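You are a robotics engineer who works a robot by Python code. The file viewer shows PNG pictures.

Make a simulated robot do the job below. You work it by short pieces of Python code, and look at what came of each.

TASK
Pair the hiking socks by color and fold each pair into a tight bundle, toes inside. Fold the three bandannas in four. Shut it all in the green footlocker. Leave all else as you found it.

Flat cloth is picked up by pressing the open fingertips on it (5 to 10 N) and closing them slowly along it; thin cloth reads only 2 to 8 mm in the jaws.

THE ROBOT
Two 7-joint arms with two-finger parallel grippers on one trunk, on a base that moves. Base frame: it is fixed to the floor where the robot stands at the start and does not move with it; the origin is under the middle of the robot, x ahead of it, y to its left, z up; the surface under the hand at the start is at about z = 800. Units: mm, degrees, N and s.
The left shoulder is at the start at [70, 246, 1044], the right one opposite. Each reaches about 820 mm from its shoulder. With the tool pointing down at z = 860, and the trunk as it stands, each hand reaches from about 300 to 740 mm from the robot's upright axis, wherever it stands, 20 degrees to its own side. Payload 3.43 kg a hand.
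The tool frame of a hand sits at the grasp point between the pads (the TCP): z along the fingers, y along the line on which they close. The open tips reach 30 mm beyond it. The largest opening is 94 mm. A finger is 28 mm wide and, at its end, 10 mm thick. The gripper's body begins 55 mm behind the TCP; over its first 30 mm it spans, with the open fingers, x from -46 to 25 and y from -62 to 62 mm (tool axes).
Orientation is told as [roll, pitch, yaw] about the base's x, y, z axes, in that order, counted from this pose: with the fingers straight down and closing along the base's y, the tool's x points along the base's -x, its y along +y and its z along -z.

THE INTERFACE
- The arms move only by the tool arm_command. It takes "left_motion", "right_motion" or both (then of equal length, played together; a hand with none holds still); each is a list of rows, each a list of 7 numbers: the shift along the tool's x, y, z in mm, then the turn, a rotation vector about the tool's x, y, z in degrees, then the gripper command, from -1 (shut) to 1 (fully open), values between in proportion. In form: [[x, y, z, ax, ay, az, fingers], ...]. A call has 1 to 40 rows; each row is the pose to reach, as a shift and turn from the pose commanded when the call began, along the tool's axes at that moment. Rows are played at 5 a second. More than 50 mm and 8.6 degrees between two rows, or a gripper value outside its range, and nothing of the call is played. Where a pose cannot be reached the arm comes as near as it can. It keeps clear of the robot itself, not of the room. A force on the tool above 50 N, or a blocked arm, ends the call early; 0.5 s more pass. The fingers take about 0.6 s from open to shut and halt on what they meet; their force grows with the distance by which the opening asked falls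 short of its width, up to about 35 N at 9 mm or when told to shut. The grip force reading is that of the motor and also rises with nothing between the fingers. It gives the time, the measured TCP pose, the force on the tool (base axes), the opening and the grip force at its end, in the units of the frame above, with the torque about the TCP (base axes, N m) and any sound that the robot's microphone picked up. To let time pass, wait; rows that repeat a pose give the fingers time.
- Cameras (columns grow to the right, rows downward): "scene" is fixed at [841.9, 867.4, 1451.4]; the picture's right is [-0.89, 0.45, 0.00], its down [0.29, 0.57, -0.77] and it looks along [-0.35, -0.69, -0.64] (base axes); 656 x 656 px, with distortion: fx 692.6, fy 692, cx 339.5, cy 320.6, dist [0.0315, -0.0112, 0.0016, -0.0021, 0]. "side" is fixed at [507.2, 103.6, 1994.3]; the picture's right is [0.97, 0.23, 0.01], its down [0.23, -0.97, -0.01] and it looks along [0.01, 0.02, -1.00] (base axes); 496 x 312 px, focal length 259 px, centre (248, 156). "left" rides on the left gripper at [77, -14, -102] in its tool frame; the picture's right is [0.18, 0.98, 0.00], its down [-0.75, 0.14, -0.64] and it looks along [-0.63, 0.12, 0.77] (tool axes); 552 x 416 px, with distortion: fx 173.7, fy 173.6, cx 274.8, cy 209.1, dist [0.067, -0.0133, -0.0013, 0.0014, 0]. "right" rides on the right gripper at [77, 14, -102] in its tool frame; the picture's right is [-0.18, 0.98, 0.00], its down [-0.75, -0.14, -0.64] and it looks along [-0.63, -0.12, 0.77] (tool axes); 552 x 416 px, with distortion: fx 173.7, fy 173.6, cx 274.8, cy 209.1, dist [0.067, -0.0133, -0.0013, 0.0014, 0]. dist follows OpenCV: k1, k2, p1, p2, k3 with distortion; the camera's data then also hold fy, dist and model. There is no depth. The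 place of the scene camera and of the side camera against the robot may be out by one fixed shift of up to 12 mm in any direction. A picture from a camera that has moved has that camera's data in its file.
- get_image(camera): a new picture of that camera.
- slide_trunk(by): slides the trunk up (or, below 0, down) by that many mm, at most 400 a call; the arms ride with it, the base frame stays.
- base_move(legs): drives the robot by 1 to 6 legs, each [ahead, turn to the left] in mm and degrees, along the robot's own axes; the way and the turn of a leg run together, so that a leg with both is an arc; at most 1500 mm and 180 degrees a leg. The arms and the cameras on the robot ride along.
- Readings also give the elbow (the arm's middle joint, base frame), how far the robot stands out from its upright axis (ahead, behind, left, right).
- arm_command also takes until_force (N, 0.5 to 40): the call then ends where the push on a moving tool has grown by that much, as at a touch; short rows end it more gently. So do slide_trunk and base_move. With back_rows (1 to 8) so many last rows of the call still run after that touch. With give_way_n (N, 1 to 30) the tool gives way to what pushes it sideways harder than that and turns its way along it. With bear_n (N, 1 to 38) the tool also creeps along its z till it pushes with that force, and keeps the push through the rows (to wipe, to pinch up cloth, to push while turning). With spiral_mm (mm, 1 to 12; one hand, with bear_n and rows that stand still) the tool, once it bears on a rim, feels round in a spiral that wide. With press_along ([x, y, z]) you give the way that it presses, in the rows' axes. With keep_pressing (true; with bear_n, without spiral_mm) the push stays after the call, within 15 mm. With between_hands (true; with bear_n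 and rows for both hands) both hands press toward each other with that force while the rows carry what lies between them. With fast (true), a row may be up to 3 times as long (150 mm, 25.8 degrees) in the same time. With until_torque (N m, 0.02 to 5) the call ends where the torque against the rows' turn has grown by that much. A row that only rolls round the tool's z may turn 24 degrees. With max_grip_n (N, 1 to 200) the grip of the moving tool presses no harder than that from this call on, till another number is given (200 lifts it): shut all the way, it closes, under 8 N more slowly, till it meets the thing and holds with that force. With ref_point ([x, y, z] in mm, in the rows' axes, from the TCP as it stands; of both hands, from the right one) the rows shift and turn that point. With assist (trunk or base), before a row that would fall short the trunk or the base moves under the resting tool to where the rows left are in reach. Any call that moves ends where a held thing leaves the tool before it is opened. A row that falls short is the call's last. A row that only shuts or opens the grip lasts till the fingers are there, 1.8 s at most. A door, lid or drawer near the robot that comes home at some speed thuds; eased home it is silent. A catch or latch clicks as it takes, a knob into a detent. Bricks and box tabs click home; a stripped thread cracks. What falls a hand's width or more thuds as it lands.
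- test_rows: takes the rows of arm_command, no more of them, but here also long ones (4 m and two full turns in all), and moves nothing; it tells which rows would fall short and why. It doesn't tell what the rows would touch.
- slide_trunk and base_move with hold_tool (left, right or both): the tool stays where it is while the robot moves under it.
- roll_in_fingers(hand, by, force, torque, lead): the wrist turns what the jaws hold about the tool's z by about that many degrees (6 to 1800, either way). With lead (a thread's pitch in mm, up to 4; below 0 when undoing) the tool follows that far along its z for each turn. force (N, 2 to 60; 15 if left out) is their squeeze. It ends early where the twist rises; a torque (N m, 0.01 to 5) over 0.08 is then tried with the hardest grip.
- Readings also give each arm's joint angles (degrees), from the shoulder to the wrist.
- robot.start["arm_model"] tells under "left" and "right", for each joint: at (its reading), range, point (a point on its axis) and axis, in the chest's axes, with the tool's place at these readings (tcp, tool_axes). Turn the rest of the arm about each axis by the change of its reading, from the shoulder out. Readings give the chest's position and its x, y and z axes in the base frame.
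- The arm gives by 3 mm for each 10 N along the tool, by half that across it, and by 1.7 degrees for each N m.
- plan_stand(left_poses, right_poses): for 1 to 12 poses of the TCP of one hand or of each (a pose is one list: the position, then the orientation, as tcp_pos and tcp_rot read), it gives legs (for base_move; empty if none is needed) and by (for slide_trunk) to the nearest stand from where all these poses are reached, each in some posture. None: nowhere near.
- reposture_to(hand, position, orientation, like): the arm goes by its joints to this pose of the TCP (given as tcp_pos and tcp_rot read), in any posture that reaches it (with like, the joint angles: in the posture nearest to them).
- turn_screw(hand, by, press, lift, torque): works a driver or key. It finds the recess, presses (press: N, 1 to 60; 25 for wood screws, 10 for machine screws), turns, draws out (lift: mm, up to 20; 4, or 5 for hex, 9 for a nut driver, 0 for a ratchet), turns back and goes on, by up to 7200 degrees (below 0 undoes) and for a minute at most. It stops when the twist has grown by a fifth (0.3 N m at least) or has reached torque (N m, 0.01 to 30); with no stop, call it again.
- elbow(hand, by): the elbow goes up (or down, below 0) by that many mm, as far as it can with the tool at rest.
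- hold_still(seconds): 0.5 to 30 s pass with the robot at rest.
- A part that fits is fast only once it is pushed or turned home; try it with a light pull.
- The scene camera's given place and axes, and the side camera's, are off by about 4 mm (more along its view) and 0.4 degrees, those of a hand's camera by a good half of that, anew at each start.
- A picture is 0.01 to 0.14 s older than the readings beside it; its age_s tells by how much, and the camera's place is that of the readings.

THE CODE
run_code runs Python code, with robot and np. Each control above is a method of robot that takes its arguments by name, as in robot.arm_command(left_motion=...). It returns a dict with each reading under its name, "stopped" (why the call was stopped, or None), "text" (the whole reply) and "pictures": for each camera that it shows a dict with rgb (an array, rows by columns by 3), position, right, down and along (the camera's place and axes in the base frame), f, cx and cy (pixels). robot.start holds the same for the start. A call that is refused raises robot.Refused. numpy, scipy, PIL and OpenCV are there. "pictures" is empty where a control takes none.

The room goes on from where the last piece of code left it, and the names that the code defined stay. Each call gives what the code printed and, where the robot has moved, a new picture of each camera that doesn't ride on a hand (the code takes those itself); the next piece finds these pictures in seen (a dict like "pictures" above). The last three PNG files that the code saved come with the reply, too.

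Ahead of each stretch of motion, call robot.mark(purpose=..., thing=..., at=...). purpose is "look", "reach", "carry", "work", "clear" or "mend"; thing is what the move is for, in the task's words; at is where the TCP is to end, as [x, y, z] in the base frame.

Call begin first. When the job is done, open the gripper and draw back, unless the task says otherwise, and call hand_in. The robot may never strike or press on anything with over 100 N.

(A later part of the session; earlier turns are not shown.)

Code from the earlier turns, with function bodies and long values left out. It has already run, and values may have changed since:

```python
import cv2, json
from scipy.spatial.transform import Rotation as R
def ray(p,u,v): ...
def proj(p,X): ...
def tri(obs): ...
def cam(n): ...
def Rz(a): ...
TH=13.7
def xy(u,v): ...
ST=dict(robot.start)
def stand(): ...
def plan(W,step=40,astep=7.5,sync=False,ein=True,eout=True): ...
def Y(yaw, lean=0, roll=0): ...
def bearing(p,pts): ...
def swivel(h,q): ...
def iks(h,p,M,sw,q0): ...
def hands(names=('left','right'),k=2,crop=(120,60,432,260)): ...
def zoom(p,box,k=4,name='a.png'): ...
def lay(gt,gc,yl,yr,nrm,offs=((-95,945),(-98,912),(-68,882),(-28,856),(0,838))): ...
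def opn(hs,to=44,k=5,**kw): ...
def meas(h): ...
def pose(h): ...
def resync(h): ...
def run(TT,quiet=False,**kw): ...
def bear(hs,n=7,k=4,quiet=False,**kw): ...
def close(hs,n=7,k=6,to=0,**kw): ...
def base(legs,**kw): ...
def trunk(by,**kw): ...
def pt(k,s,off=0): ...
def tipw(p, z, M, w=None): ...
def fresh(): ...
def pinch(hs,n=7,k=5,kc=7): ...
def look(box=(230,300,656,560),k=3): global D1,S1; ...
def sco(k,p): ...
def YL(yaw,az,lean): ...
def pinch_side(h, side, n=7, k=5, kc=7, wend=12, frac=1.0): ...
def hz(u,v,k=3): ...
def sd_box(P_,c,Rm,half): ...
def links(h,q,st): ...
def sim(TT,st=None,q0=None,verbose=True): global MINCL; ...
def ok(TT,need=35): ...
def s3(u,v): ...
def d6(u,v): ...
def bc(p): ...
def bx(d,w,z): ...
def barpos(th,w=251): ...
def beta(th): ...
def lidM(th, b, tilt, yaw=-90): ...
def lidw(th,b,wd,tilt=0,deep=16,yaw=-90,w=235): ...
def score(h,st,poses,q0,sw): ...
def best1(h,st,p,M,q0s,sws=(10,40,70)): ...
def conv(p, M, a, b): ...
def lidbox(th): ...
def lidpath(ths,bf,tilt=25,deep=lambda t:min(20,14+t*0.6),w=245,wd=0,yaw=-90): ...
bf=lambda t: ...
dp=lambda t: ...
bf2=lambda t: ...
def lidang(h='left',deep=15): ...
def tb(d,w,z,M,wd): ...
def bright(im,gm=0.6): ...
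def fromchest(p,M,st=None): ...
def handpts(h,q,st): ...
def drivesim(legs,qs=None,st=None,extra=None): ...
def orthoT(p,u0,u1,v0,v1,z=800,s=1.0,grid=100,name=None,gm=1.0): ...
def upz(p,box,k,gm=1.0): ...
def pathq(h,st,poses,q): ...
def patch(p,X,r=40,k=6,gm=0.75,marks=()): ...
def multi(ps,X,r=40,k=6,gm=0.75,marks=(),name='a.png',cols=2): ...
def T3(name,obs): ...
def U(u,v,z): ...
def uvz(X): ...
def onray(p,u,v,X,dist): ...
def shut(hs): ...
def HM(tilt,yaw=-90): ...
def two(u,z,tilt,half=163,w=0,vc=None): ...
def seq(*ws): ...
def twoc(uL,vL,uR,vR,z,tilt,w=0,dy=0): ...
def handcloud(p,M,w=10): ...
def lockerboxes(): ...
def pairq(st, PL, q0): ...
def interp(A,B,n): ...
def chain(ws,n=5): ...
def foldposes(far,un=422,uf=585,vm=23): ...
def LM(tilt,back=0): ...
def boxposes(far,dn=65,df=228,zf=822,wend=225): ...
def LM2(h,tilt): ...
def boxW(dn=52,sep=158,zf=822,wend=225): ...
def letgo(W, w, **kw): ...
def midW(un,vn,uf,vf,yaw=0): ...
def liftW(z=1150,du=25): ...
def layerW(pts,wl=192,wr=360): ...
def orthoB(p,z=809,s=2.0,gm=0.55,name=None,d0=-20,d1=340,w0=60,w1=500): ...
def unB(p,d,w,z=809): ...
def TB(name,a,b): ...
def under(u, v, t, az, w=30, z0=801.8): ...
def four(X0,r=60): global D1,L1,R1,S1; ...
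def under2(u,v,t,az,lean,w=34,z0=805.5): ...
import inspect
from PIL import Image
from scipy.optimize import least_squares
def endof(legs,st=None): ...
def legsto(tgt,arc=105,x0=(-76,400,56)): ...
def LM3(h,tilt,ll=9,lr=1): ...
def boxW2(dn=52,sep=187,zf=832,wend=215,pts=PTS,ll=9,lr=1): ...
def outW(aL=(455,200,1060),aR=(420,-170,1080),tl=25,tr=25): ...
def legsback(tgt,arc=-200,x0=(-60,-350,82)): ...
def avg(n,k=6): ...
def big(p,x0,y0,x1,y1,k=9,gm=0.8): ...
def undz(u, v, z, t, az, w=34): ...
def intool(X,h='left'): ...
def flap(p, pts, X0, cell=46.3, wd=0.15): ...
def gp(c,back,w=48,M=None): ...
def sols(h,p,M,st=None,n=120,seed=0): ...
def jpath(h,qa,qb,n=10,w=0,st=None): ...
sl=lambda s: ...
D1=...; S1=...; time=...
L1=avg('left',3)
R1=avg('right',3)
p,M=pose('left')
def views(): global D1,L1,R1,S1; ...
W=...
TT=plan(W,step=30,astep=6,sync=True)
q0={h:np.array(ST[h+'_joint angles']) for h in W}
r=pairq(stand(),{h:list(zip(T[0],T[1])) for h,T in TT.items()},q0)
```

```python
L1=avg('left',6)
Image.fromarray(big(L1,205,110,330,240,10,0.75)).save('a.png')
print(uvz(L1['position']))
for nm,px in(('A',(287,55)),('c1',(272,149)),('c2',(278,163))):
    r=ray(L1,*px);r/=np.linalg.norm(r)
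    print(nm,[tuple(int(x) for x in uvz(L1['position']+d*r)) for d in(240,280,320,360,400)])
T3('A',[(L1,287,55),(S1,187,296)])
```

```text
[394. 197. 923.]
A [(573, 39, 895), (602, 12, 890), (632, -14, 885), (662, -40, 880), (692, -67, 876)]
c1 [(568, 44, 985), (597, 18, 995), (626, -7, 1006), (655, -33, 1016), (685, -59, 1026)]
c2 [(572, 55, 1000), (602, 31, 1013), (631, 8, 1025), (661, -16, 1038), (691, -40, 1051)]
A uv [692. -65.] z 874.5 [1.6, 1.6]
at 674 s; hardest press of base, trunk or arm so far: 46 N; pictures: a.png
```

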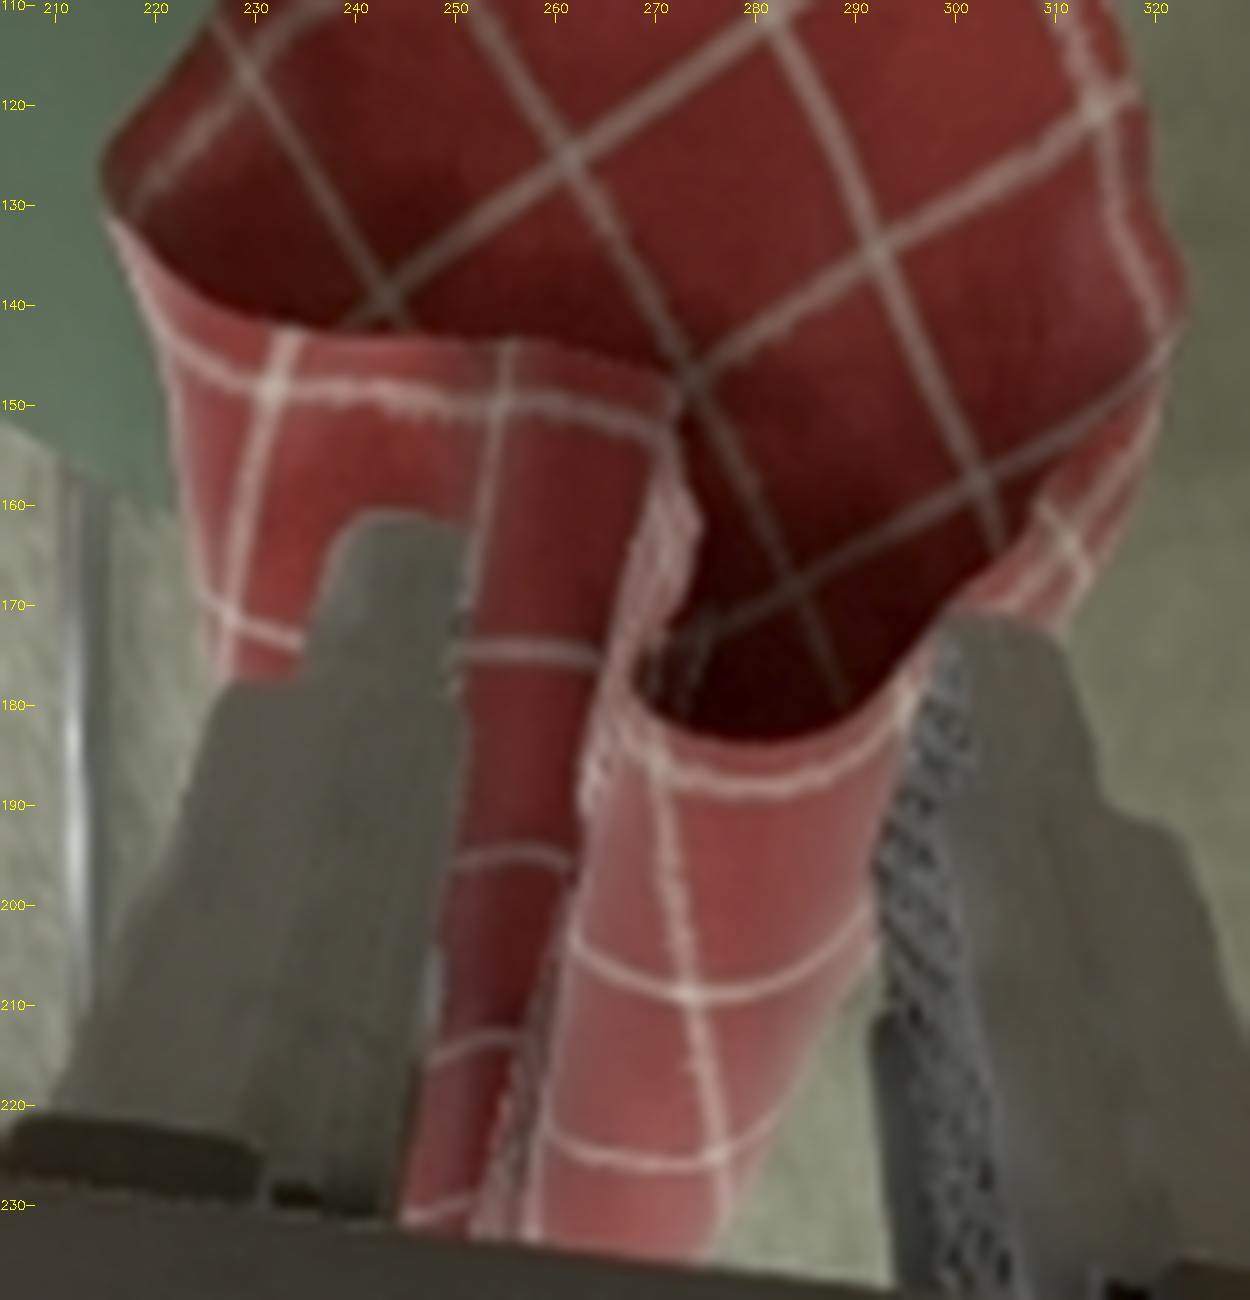

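```python
L1=avg('left',6);S1=cam('scene');D1=avg('side',3)
Image.fromarray(np.hstack([big(L1,205,45,335,240,7,0.55),big(S1,150,105,300,300,7,0.7)])).save('a.png')
pD=meas('right')[0]+18*meas('right')[1][:,2];print(uvz(pD))
def vdepth(p,a,b,cell=46.3):
    # two points one cell apart on a line that runs to the held corner
    ra=ray(p,*a);ra/=np.linalg.norm(ra);rb=ray(p,*b);rb/=np.linalg.norm(rb)
    def f(d):
        A=p['position']+d[0]*ra;B=p['position']+d[1]*rb;u=(pD-A)/np.linalg.norm(pD-A)
        return [np.linalg.norm(B-A)-cell,(B-A)@u-cell*0.98]
    s=least_squares(f,[300,310]);A=p['position']+s.x[0]*ra;print(a,round(s.x[0]),uvz(A),'from D',round(np.linalg.norm(A-pD)))
vdepth(L1,(232,148),(227,171));vdepth(L1,(255,150),(252,175));vdepth(L1,(270,185),(273.5,208.5))
```

```text
[ 623.  -38. 1389.]
(232, 148) 357 [ 597.  -80. 1025.] from D 367
(255, 150) 341 [ 620.  -42. 1018.] from D 371
(270, 185) 133 [486. 120. 981.] from D 459
at 674 s; hardest press of base, trunk or arm so far: 46 N; pictures: a.png
```

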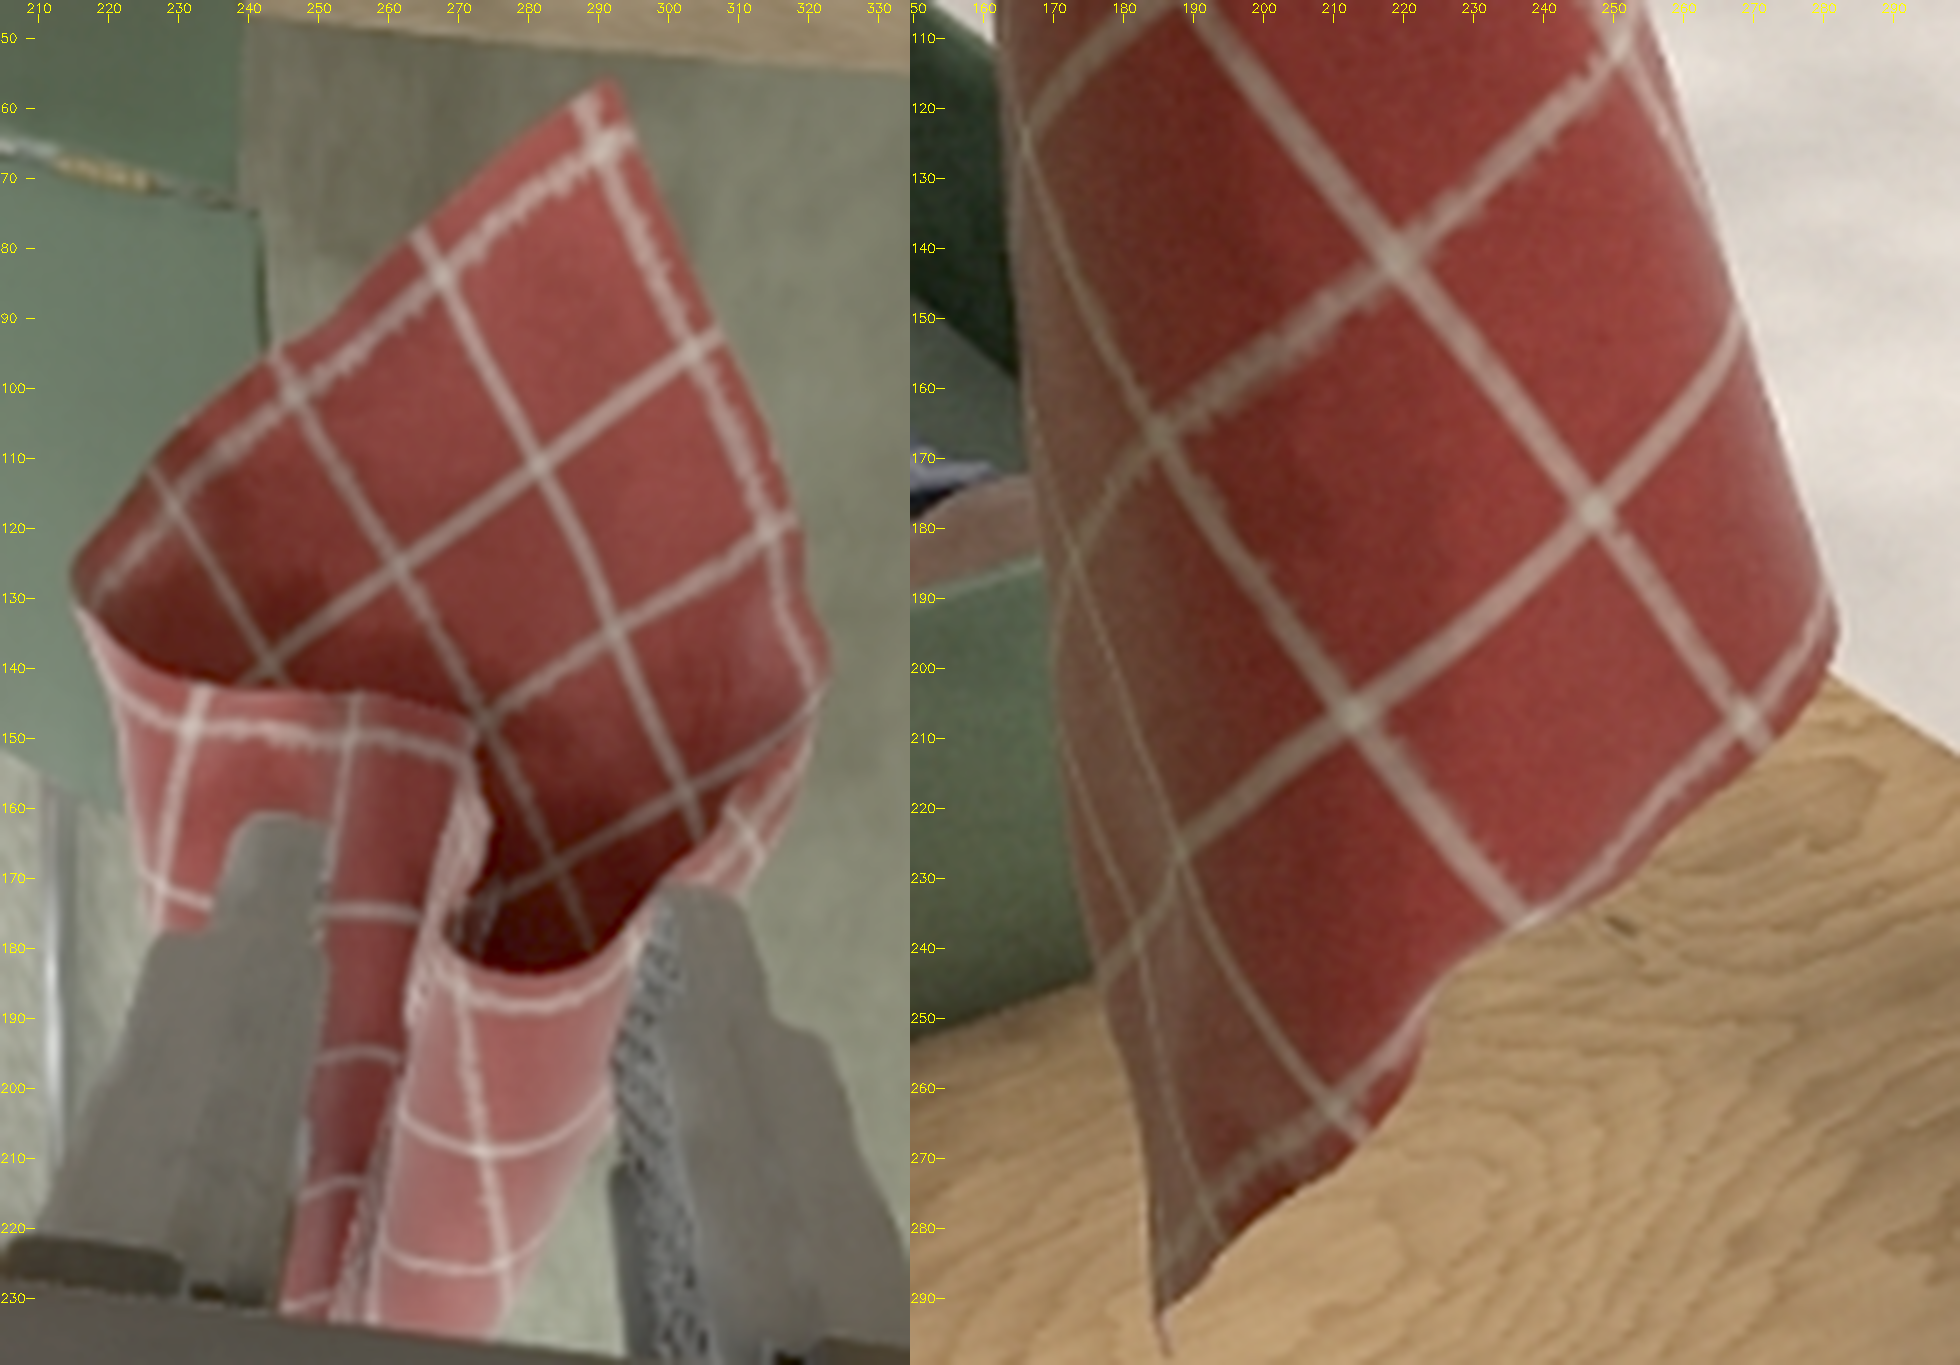

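```python
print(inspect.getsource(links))
def rollpath(p0,M0,p1,M1,sgn,n=6,w=30):
    # swing the tool axis the short way, and roll about it the way 'sgn' says
    z0,z1=M0[:,2],M1[:,2];ax=np.cross(z0,z1);an=np.arctan2(np.linalg.norm(ax),z0@z1);ax/=max(np.linalg.norm(ax),1e-9)
    Ms=R.from_rotvec(ax*an).as_matrix()@M0;D=Ms.T@M1;ro=np.arctan2(D[1,0],D[0,0])
    if sgn and np.sign(ro)!=sgn: ro+=sgn*2*np.pi
    out=[]
    for s in np.linspace(0,1,n+1)[1:]:
        out.append((p0+s*(p1-p0),R.from_rotvec(ax*an*s).as_matrix()@M0@R.from_rotvec([0,0,ro*s]).as_matrix(),w))
    return out,np.degrees(ro)
RW=tipw(xy(615,-10),1555,Y(TH-192,88),0)
LP=tipw(xy(595,35),1125,Y(TH-30-180,146),30)
q0={h:np.array(ST[h+'_joint angles']) for h in('left','right')}
for sgn in(1,-1):
    lw,ro=rollpath(*pose('left'),LP[0],LP[1],sgn)
    rw=interp((*pose('right'),0),RW,6)
    TT=plan({'left':lw,'right':rw},step=38,astep=8,sync=True)
    print(sgn,round(ro),len(TT['left'][0]),pairq(stand(),{h:list(zip(T[0],T[1])) for h,T in TT.items()},q0)[:4]);ok(TT)
for q in sols('left',LP[0],LP[1],n=60):
    pts,rad=links('left',q,stand());print(q.round(0),uvz(pts[5]))
```

```text
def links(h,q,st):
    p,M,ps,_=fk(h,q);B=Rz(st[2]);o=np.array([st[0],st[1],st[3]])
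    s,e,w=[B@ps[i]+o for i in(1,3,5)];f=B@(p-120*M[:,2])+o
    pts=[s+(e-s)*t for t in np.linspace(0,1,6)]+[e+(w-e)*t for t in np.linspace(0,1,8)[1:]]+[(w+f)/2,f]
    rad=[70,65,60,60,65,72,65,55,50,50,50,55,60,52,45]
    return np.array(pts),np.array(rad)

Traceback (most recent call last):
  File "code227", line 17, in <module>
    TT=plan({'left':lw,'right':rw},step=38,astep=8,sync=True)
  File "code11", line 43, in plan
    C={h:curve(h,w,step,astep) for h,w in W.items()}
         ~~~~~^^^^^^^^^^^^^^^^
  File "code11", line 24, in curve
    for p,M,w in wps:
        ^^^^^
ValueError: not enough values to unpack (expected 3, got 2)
at 674 s; hardest press of base, trunk or arm so far: 46 N; pictures: none, as the robot has not moved
```

```python
for sgn in(1,-1):
    lw,ro=rollpath(*pose('left'),LP[0],LP[1],sgn)
    rw,_=rollpath(*pose('right'),RW[0],RW[1],0,w=0)
    TT=plan({'left':lw,'right':rw},step=38,astep=8,sync=True)
    print(sgn,round(ro),len(TT['left'][0]),pairq(stand(),{h:list(zip(T[0],T[1])) for h,T in TT.items()},q0)[:4]);ok(TT)
for q in sols('left',LP[0],LP[1],n=60):
    pts,rad=links('left',q,stand());print(q.round(0),uvz(pts[5]))
```

```text
1 187 27 (132.3, 3, 349, (319, 'left', 'lwall'))
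left n 27 maxerr 132.3 qend [  18.   21.  138.  107. -161.   20. -169.] qmin [   8.   15.   70.  102. -161.   20. -169.] qmax [ 63.  59. 138. 134. -69.  73. -83.] clear postL 82 elbow end [149. 466. 966.]
right n 27 maxerr 0.1 qend [165.  23.  65.  96.  45.  88.  55.] qmin [156.  23.  63.  96.  45.  88.  52.] qmax [165.  28.  65. 101.  60.  94.  55.] clear locker 389 elbow end [ 285. -184. 1488.]
TEST left hand would fall short: row 21, 22, 23, 24, 25, 26, 27 (row 21: joint 5, 7 at its end (1 is at the shoulder); short by 2.0 mm and 3.0 degrees; another posture of the arm reaches the last pose; with assist the robot looks for a place from which the rows are in reach)
NOT RUN 82.39926984636978
-1 -173 25 (0.5, 5, 303, (319, 'left', 'lwall'))
left n 25 maxerr 0.5 qend [  58.   17.   80.   85. -129.  102.  105.] qmin [  52.   17.   71.   85. -129.   48.  -77.] qmax [ 62.  59.  82. 134. -68. 102. 105.] clear table 83 elbow end [ 284.  471. 1069.]
right n 25 maxerr 0.1 qend [165.  23.  65.  96.  45.  88.  55.] qmin [156.  23.  63.  96.  45.  88.  52.] qmax [165.  28.  65. 101.  60.  94.  55.] clear locker 389 elbow end [ 285. -184. 1488.]
TEST every row is in reach
[  29.   13.  116.   85. -152.   73.  127.] [299. 371. 978.]
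[ 11.  -2. 141.  85.  28. -60.   5.] [225. 305. 944.]
[  91.   -4.   37.   85. -122.  161.   75.] [ 436.  298. 1206.]
[  56.   17.   83.   85.  113. -100.  -12.] [ 383.  392. 1063.]
[  57.   17.   83.   85. -129.  100.  106.] [ 383.  392. 1063.]
[  80.    7.   52.   85.  159. -133.    9.] [ 431.  349. 1157.]
[ 20.   7. 128.  85.  52. -66.  -6.] [265. 347. 958.]
[  71.   13.   65.   85.  137. -118.   -3.] [ 416.  374. 1117.]
at 674 s; hardest press of base, trunk or arm so far: 46 N; pictures: scene, side
```

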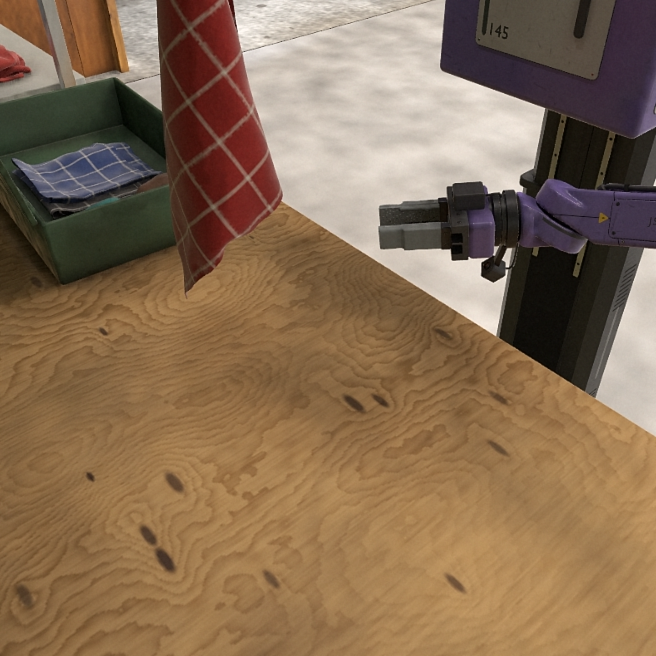

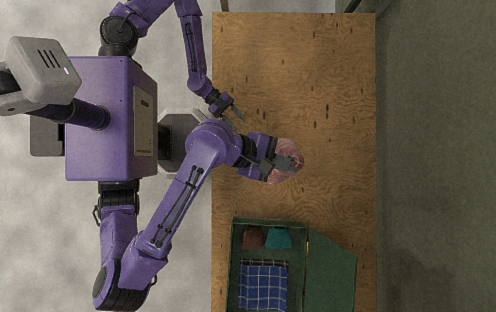

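```python
def SL(psi,phi,yaw=0):
    # left hand from the side: fingers toward -v (turned by yaw), pitched down by phi; camera on top (psi=0) or toward the robot (psi=90)
    return Y(TH+90+yaw,90-phi)@R.from_rotvec([0,0,np.radians(psi)]).as_matrix()
print((Rz(-TH)@SL(90,30)).round(2))
LP=tipw(xy(595,35),1125,Y(TH-30,-146),30)
LG=tipw(xy(650,10),1195,Y(TH-25,-150),0)
LS=tipw(xy(500,215),1215,SL(40,5),0);RS=tipw(xy(500,-125),1215,HM(10),0)
lw,ro=rollpath(*pose('left'),LP[0],LP[1],0);rw,_=rollpath(*pose('right'),RW[0],RW[1],0,w=0)
TT=plan({'left':lw,'right':rw},step=38,astep=8,sync=True);ok(TT)
l2,ro2=rollpath(LG[0],LG[1],LS[0],LS[1],-1,n=10);r2,ro3=rollpath(RW[0],RW[1],RS[0],RS[1],0,n=10);print(ro,ro2,ro3)
q=dict(q0)
for nm,PL in(('pre',{'left':lw,'right':rw}),('grasp',{'left':[LG],'right':[RW]}),('spread',{'left':l2,'right':r2})):
    for i in range(len(PL['left'])):
        r=pairq(stand(),{h:[PL[h][i]] for h in PL},q);q=r[4]
        print(nm,i,r[:3],q['left'].round(0),q['right'].round(0))
```

```text
[[-1.  -0.  -0. ]
 [-0.   0.5 -0.9]
 [ 0.  -0.9 -0.5]]
left n 10 maxerr 0.4 qend [  51.   18.   89.   85. -133.   94.  -70.] qmin [  51.   18.   71.   85. -133.   50.  -79.] qmax [ 62.  58.  89. 133. -72.  94. -70.] clear table 83 elbow end [ 265.  470. 1044.]
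right n 10 maxerr 0.5 qend [165.  23.  65.  96.  45.  88.  55.] qmin [156.  23.  64.  96.  45.  88.  52.] qmax [165.  28.  65. 101.  60.  94.  55.] clear locker 389 elbow end [ 285. -184. 1488.]
TEST every row is in reach
6.9286617034070135 -178.45649840971058 -100.14091992074749
pre 0 (0.0, 13, 353) [ 59.  54.  74. 129. -81.  55. -76.] [157.  27.  64. 101.  58.  94.  52.]
pre 1 (0.0, 11, 353) [ 56.  48.  77. 123. -93.  62. -73.] [159.  27.  64. 100.  56.  93.  53.]
pre 2 (0.0, 9, 353) [  54.   42.   80.  115. -104.   70.  -72.] [161.  26.  64.  99.  53.  92.  53.]
pre 3 (0.0, 7, 353) [  52.   34.   83.  107. -114.   77.  -71.] [163.  25.  64.  98.  51.  91.  54.]
pre 4 (0.0, 6, 353) [  51.   26.   86.   97. -123.   85.  -70.] [164.  24.  65.  97.  48.  89.  55.]
pre 5 (0.0, 5, 353) [  51.   18.   90.   85. -133.   94.  -70.] [165.  23.  65.  96.  45.  88.  55.]
grasp 0 (0.3, 5, 332) [  58.    8.   95.   74. -128.   91.  -69.] [165.  23.  65.  96.  45.  88.  55.]
spread 0 (0.3, 3, 304) [  63.   19.   90.   86. -122.   85.  -50.] [167.  26.  64.  99.  53.  89.  43.]
spread 1 (0.0, 3, 269) [  69.   29.   84.   96. -119.   80.  -29.] [167.  29.  64. 102.  59.  91.  30.]
spread 2 (0.0, 3, 242) [  76.   37.   78.  104. -117.   74.   -7.] [167.  32.  63. 105.  65.  93.  18.]
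spread 3 (0.0, 3, 224) [  84.   45.   71.  110. -118.   68.   18.] [167.  35.  62. 107.  70.  94.   5.]
spread 4 (0.0, 3, 217) [  94.   52.   64.  115. -121.   63.   46.] [167.  38.  61. 110.  75.  96.  -7.]
spread 5 (0.0, 4, 221) [ 105.   58.   56.  118. -128.   58.   76.] [166.  41.  59. 112.  79.  98. -20.]
spread 6 (0.1, 6, 236) [ 118.   62.   46.  120. -138.   55.  107.] [164.  44.  58. 114.  83.  99. -32.]
spread 7 (0.1, 7, 234) [ 132.   65.   35.  121. -150.   56.  138.] [163.  47.  56. 115.  86. 101. -45.]
spread 8 (0.1, 3, 236) [ 148.   64.   21.  121. -161.   60.  165.] [161.  50.  53. 116.  89. 102. -58.]
spread 9 (0.0, 3, 251) [ 163.   42.   -0.  120. -155.   80.  169.] [159.  52.  51. 117.  91. 104. -71.]
at 674 s; hardest press of base, trunk or arm so far: 46 N; pictures: scene, side
```

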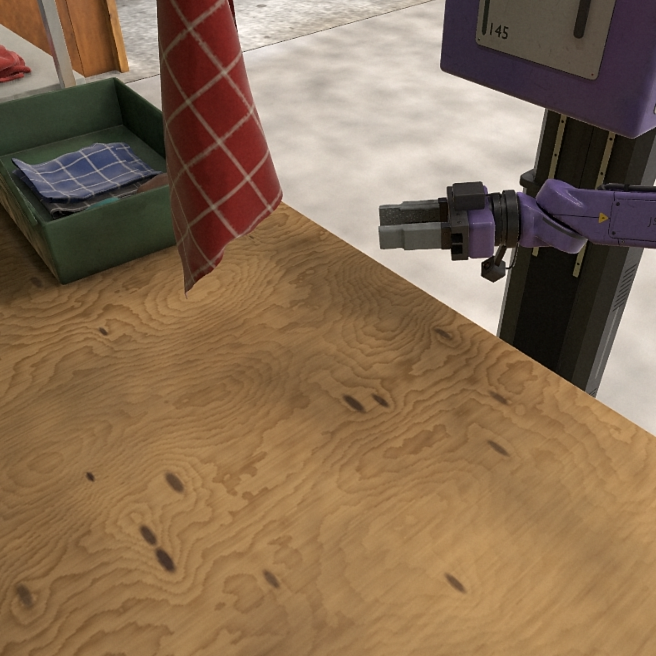

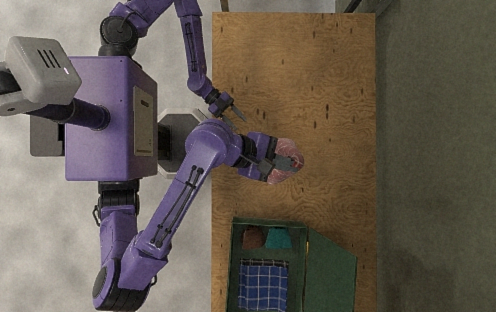

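```python
LP=tipw(xy(580,45),1120,Y(TH-30,-144),30)
lw,ro=rollpath(*pose('left'),LP[0],LP[1],0,n=2);rw,_=rollpath(*pose('right'),RW[0],RW[1],0,n=2,w=0)
TT=plan({'left':lw,'right':rw},step=26,astep=6,sync=True)
def views2():
    global L1,R1,S1,D1
    L1=avg('left',5);S1=cam('scene');D1=avg('side',2)
    Image.fromarray(big(L1,180,40,380,245,6,0.55)).save('a.png')
    Image.fromarray(big(S1,130,0,380,260,5,0.7)).save('z.png')
if ok(TT):
    robot.mark(purpose='reach',thing='red bandanna, side corner from below',at=[float(x) for x in LP[0]])
    run(TT);time.sleep(2.5);views2()
```

```text
left n 12 maxerr 0.3 qend [  50.   21.   88.   91. -131.   93.  -72.] qmin [  50.   21.   71.   91. -131.   50.  -79.] qmax [ 62.  58.  88. 133. -71.  93. -72.] clear table 82 elbow end [ 254.  486. 1042.]
right n 12 maxerr 0.3 qend [165.  23.  65.  96.  45.  88.  55.] qmin [156.  23.  64.  96.  45.  88.  52.] qmax [165.  28.  65. 101.  60.  94.  55.] clear locker 389 elbow end [ 285. -184. 1488.]
TEST every row is in reach
t 676.8 stopped: None base [55.2, 101.1, 14.0] chest [56.0, 102.7, 1223.9]
  left [535.5, 184.7, 1095.8] [-179.7, -35.9, 163.5] F [3.5, -0.2, -0.5] w 31.7 gf 0.1 q [49.9, 21.1, 88.3, 90.7, -131.5, 93.8, -72.3] el [254.0, 484.0, 1042.0]
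  right [567.1, 133.4, 1556.4] [-7.9, 88.5, 173.6] F [-0.5, -0.8, -0.3] w 1.8 gf 35.5 q [156.0, 26.1, 75.9, 96.3, 33.0, 98.2, 48.4] el [322.0, -190.0, 1470.0]
  > left joints allow a turn about the tool's z of: [130.0, -280.0]
  > right joints allow a turn about the tool's z of: [190.0, -230.0]
  > hardest press of base, trunk or arm so far: 46 N
  > stops so far: 1
at 680 s; hardest press of base, trunk or arm so far: 46 N; pictures: scene, side, a.png, z.png
```

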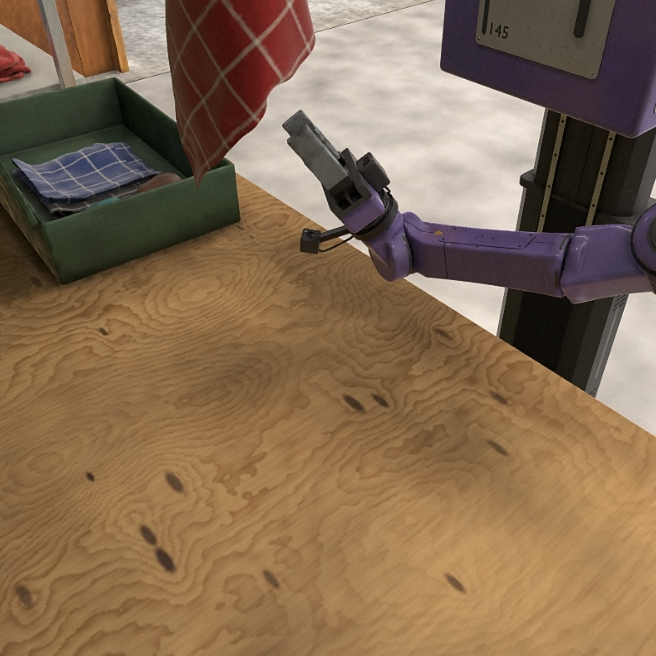

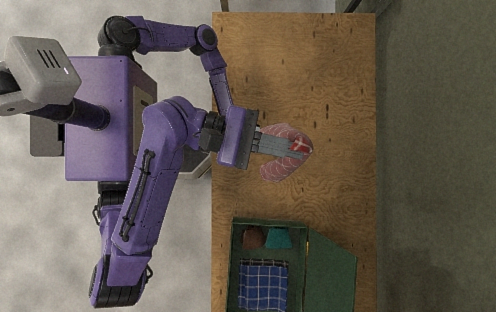

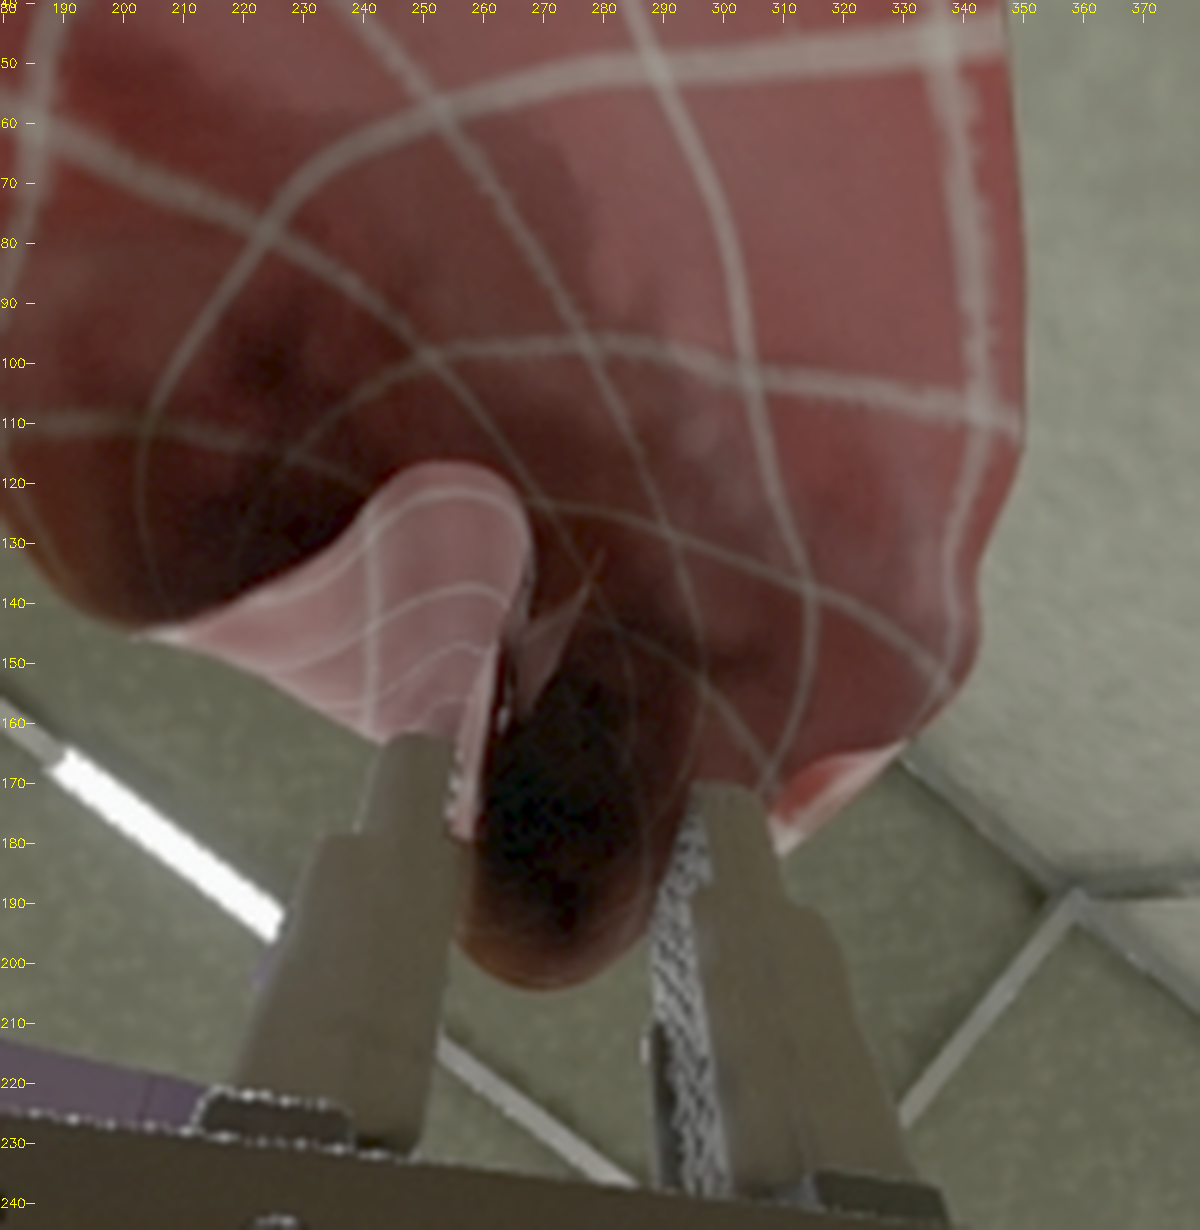

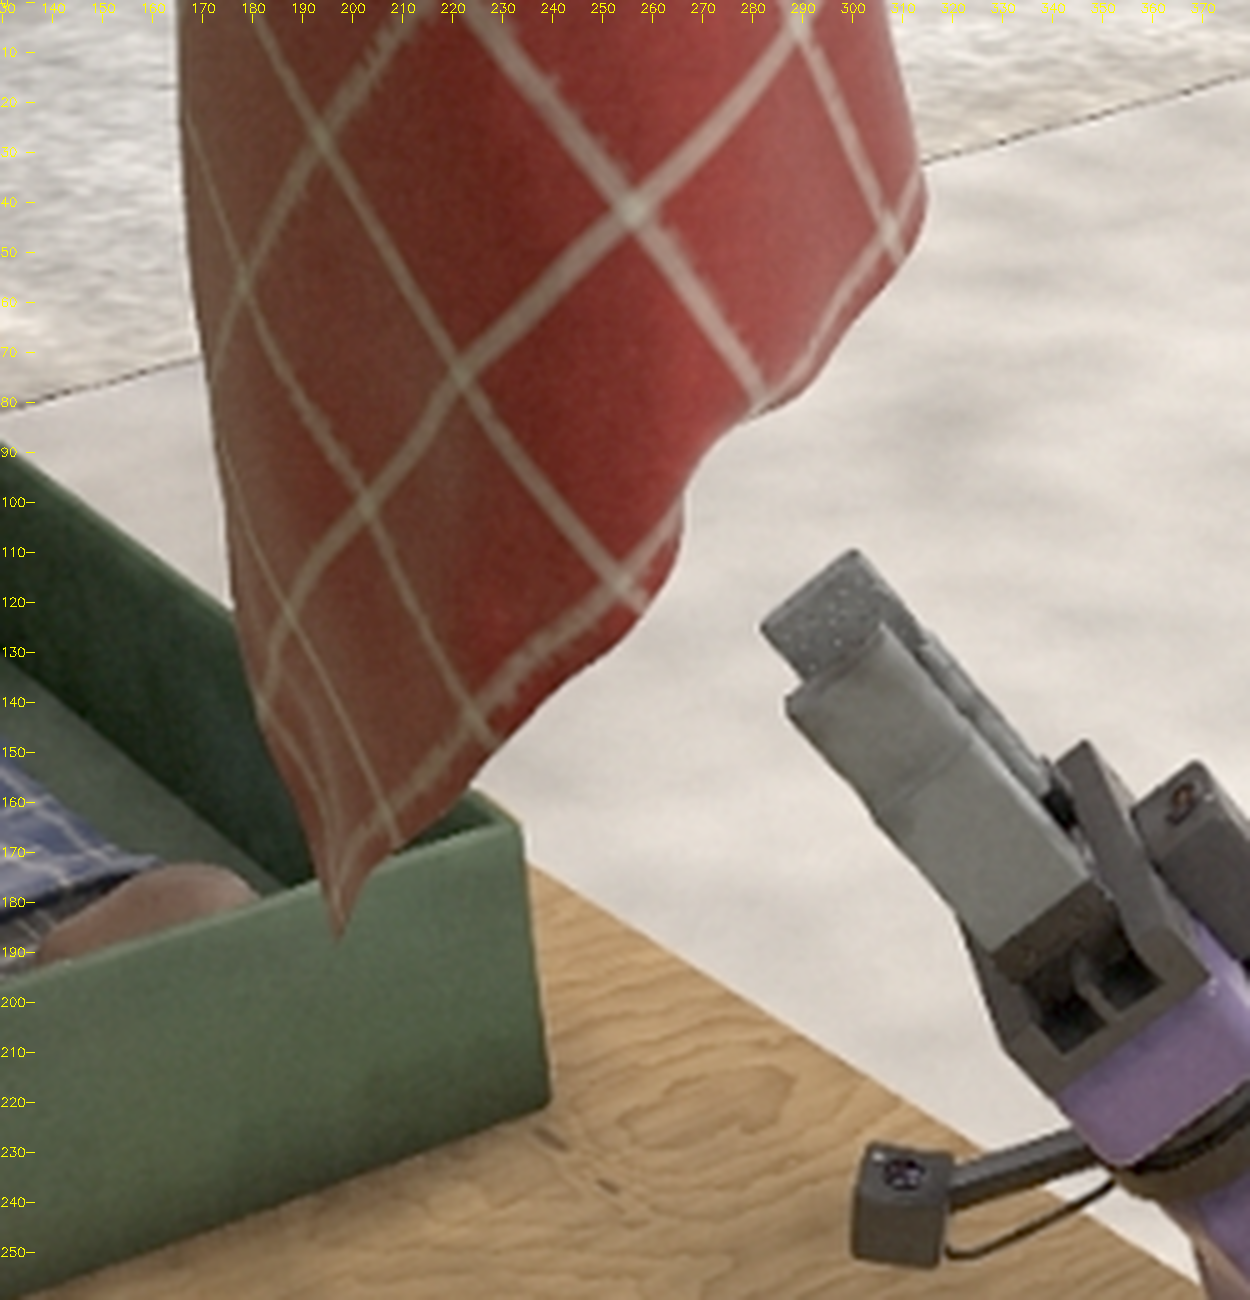

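```python
def avgf(n,k=10):
    ps=[cam(n) for i in range(k)];p=dict(ps[-1]);p['f32']=np.mean([q['rgb'].astype(np.float32) for q in ps],0);p['rgb']=p['f32'].astype(np.uint8);return p
def bigf(p,x0,y0,x1,y1,k=12,top=110,gm=0.6):
    a=p['f32'][y0:y1,x0:x1];a=cv2.resize(a,None,fx=k,fy=k,interpolation=cv2.INTER_CUBIC)
    im=(255*np.clip(a/top,0,1)**gm).astype(np.uint8)
    for t in range(-(-x0//10)*10,x1,10): cv2.putText(im,str(t),(int((t-x0+.5)*k)-12,12),0,0.42,(255,255,0),1);cv2.line(im,(int((t-x0+.5)*k),14),(int((t-x0+.5)*k),22),(255,255,0),1)
    for t in range(-(-y0//10)*10,y1,10): cv2.putText(im,str(t),(0,int((t-y0+.5)*k)+4),0,0.42,(255,255,0),1);cv2.line(im,(26,int((t-y0+.5)*k)),(34,int((t-y0+.5)*k)),(255,255,0),1)
    return im
L1=avgf('left',10)
Image.fromarray(bigf(L1,230,105,310,210,12,top=100)).save('a.png')
pD=meas('right')[0]+18*meas('right')[1][:,2];print(uvz(pD),uvz(L1['position']))
def atD(px,L=380,p=None):
    p=p or L1;r=ray(p,*px);r/=np.linalg.norm(r)
    d=np.linspace(50,400,701);P=p['position']+d[:,None]*r;e=np.linalg.norm(P-pD,axis=1)-L;i=np.argmin(np.abs(e));return P[i]
for px in((281,130),(277,140),(266,150),(260,172),(257,192),(270,204),(268,130),(255,117),(263,160),(240,128)):
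    print(px,[tuple(int(x) for x in uvz(atD(px,L))) for L in(365,380)])
```

```text
[ 600.   -9. 1556.] [559.  40. 966.]
(281, 130) [(644, 13, 1194), (638, 14, 1179)]
(277, 140) [(631, 16, 1193), (626, 18, 1178)]
(266, 150) [(612, 13, 1192), (608, 15, 1177)]
(260, 172) [(586, 24, 1193), (584, 25, 1178)]
(257, 192) [(564, 37, 1196), (563, 37, 1180)]
(270, 204) [(562, 61, 1199), (562, 59, 1184)]
(268, 130) [(633, 0, 1192), (628, 3, 1177)]
(255, 117) [(634, -21, 1193), (629, -17, 1177)]
(263, 160) [(600, 18, 1192), (597, 20, 1177)]
(240, 128) [(612, -27, 1191), (608, -22, 1176)]
at 680 s; hardest press of base, trunk or arm so far: 46 N; pictures: a.png
```

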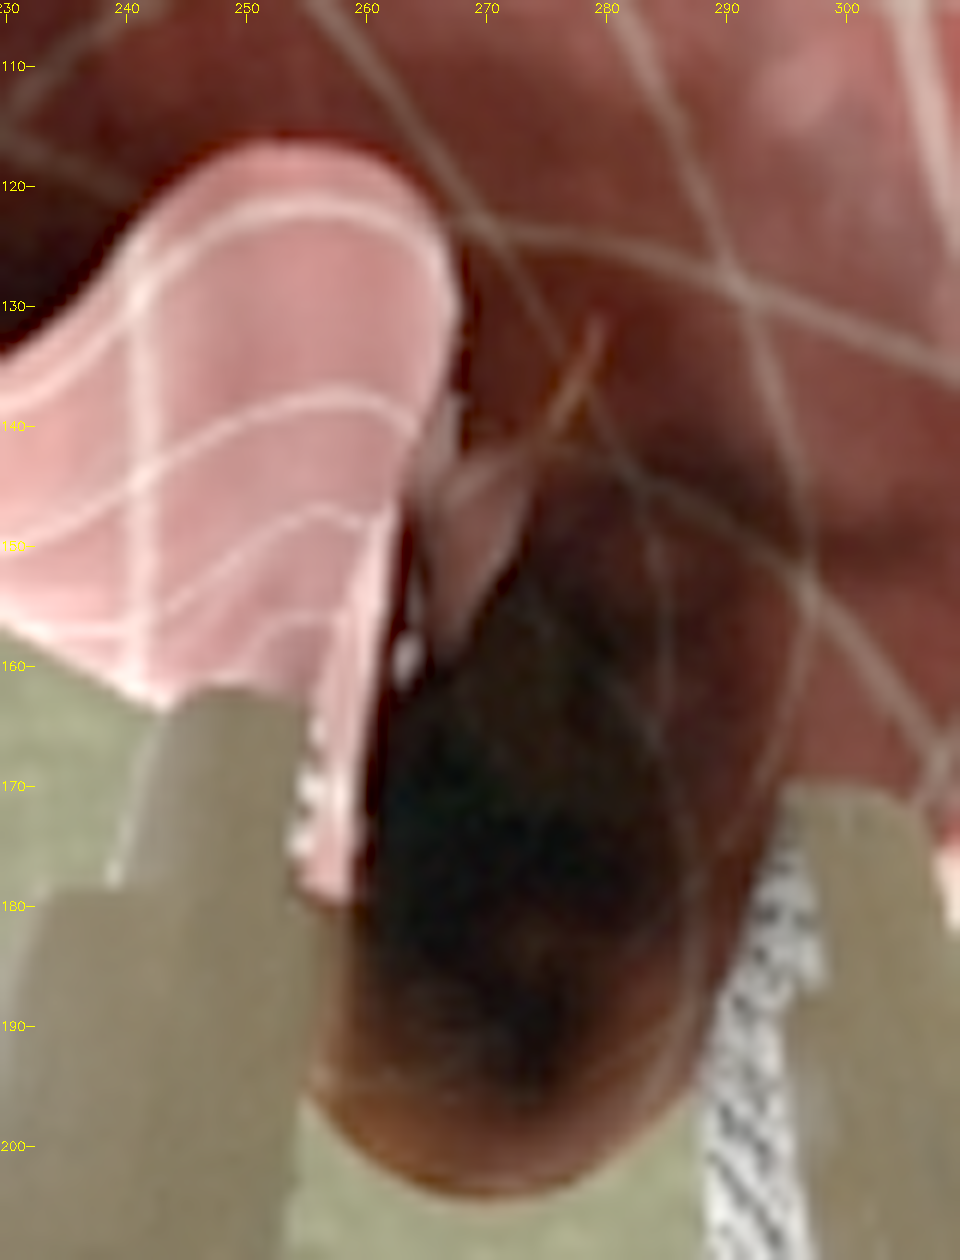

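```python
L1=avgf('left',6);S1=cam('scene')
Image.fromarray(np.hstack([cv2.resize(bright(L1['rgb'][0:260,130:400],0.55),None,fx=4,fy=4,interpolation=cv2.INTER_CUBIC),big(S1,150,0,330,208,5,0.7)])).save('a.png')
for a in((336,46),(343,107),(336,152)):
    for b in((207,163),(224,144),(254,117),(281,80),(308,45)):
        X,res=tri([(L1,*a),(S1,*b)])
        if max(res)<7: print(a,b,uvz(X),res,round(np.linalg.norm(X-pD)))
```

```text
(336, 46) (207, 163) [ 679.   18. 1098.] [1.7, 1.7] 466
(343, 107) (224, 144) [ 674.   51. 1129.] [1.5, 1.5] 437
(336, 152) (254, 117) [ 654.   79. 1161.] [0.3, 0.3] 408
at 680 s; hardest press of base, trunk or arm so far: 46 N; pictures: a.png
```

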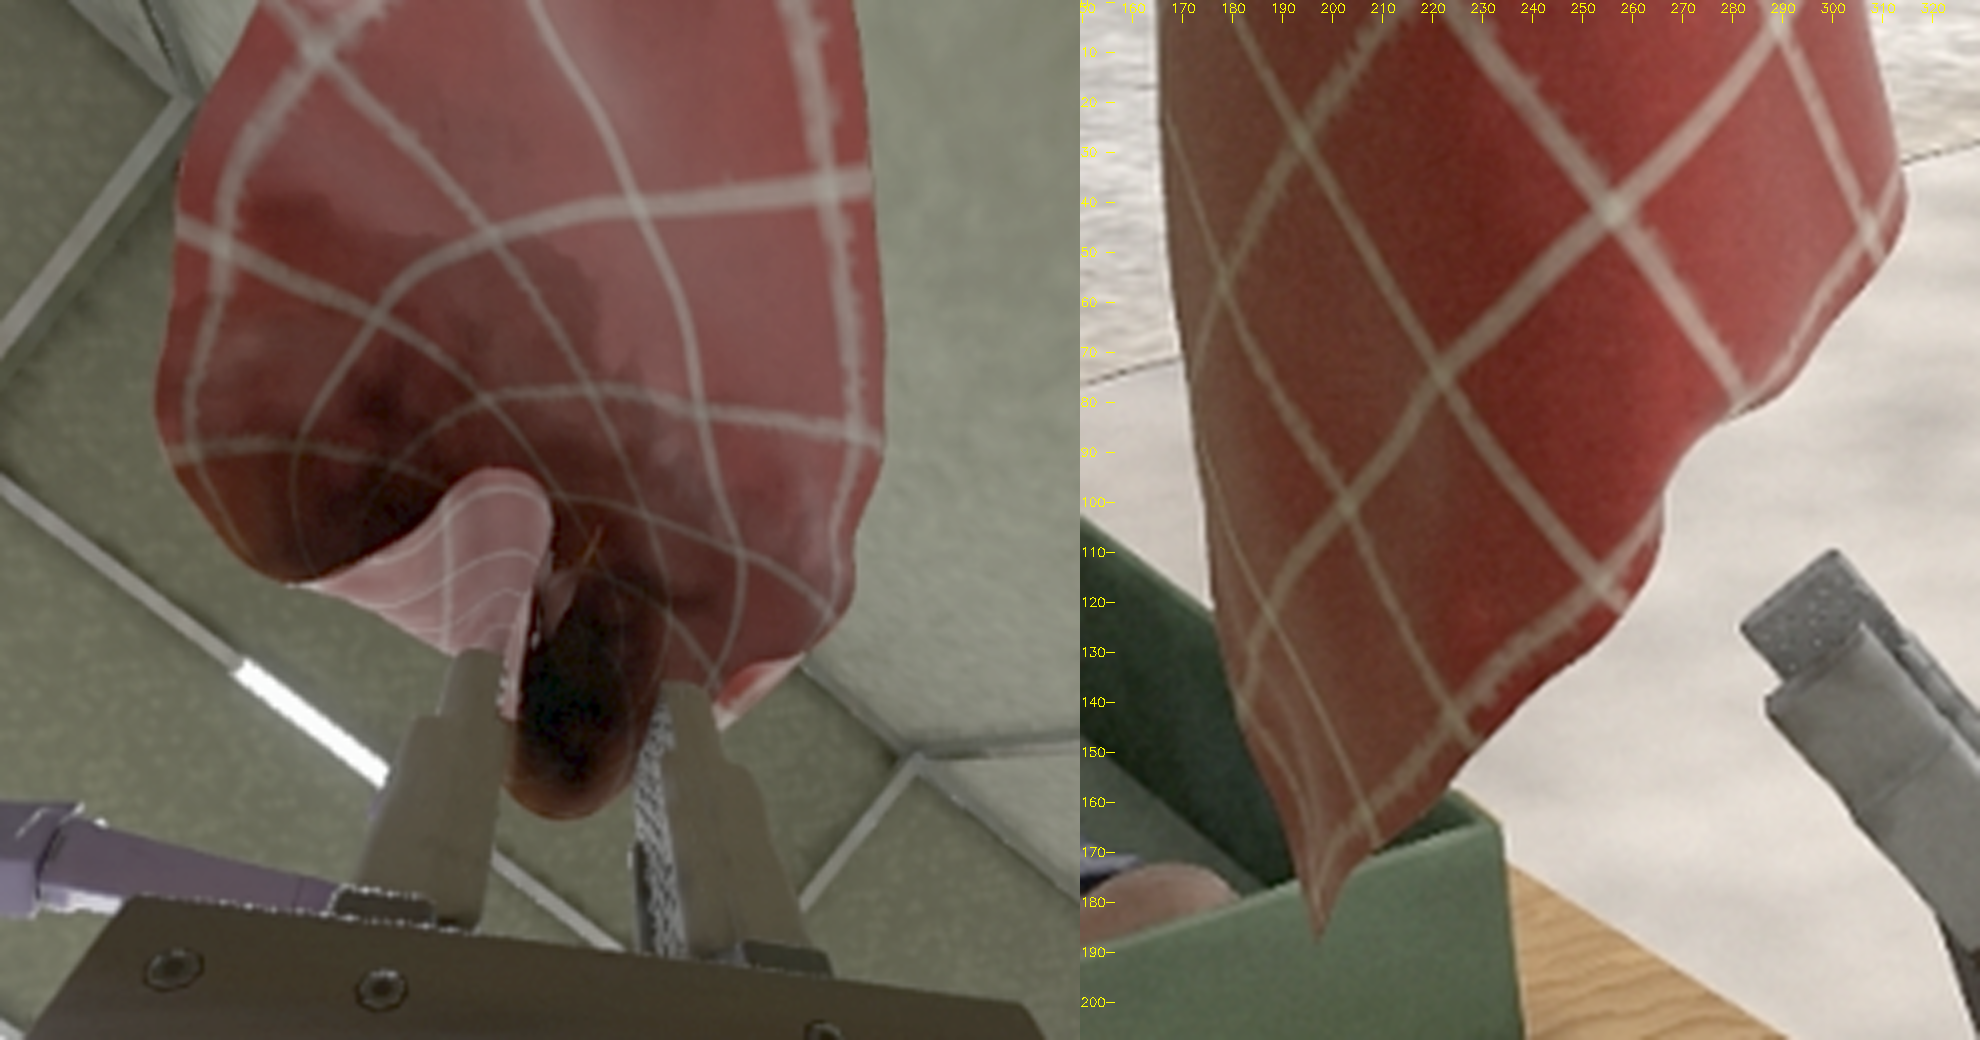

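```python
L0=L1
Mu=Y(TH-8,-142)
W={'left':[tipw(xy(620,28),1148,Y(TH-18,-143),26),tipw(xy(655,19),1170,Mu,22)]}
TT=plan(W,step=22,astep=6)
if ok(TT):
    run(TT);time.sleep(1.0)
    L1=avgf('left',10);S1=cam('scene')
    Image.fromarray(bigf(L1,225,125,315,235,12,top=110)).save('a.png')
    Image.fromarray(big(S1,130,0,380,260,4,0.7)).save('z.png')
    p,M=meas('left');print([(k,np.round(proj(L1,p+M@np.array(k)),0)) for k in((14,11,30),(-14,11,30),(14,-11,30),(-14,-11,30))])
```

```text
left n 6 maxerr 0.2 qend [  51.    6.  100.   77. -122.   91.  -90.] qmin [  50.    6.   89.   77. -130.   91.  -90.] qmax [  51.   20.  100.   90. -122.   93.  -74.] clear table 88 elbow end [ 286.  417. 1045.]
TEST every row is in reach
t 681.3 stopped: None base [55.2, 101.1, 14.0] chest [56.1, 102.8, 1223.1]
  left [613.2, 171.2, 1146.8] [-179.8, -37.9, -174.4] F [3.2, -0.3, -0.3] w 23.8 gf 0.1 q [50.9, 6.2, 99.7, 76.6, -122.4, 91.3, -90.1] el [286.0, 416.0, 1044.0]
  right [567.6, 133.6, 1557.1] [-7.9, 88.5, 173.6] F [-0.7, -0.4, 0.0] w 1.8 gf 35.5 q [156.0, 26.0, 75.9, 96.0, 33.2, 98.1, 48.2] el [322.0, -189.0, 1469.0]
  > left joints allow a turn about the tool's z of: [100.0, -270.0]
  > hardest press of base, trunk or arm so far: 46 N
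  > stops so far: 1
[((14, 11, 30), array([290., 169.])), ((-14, 11, 30), array([283., 196.])), ((14, -11, 30), array([265., 165.])), ((-14, -11, 30), array([260., 192.]))]
at 682 s; hardest press of base, trunk or arm so far: 46 N; pictures: scene, side, a.png, z.png
```

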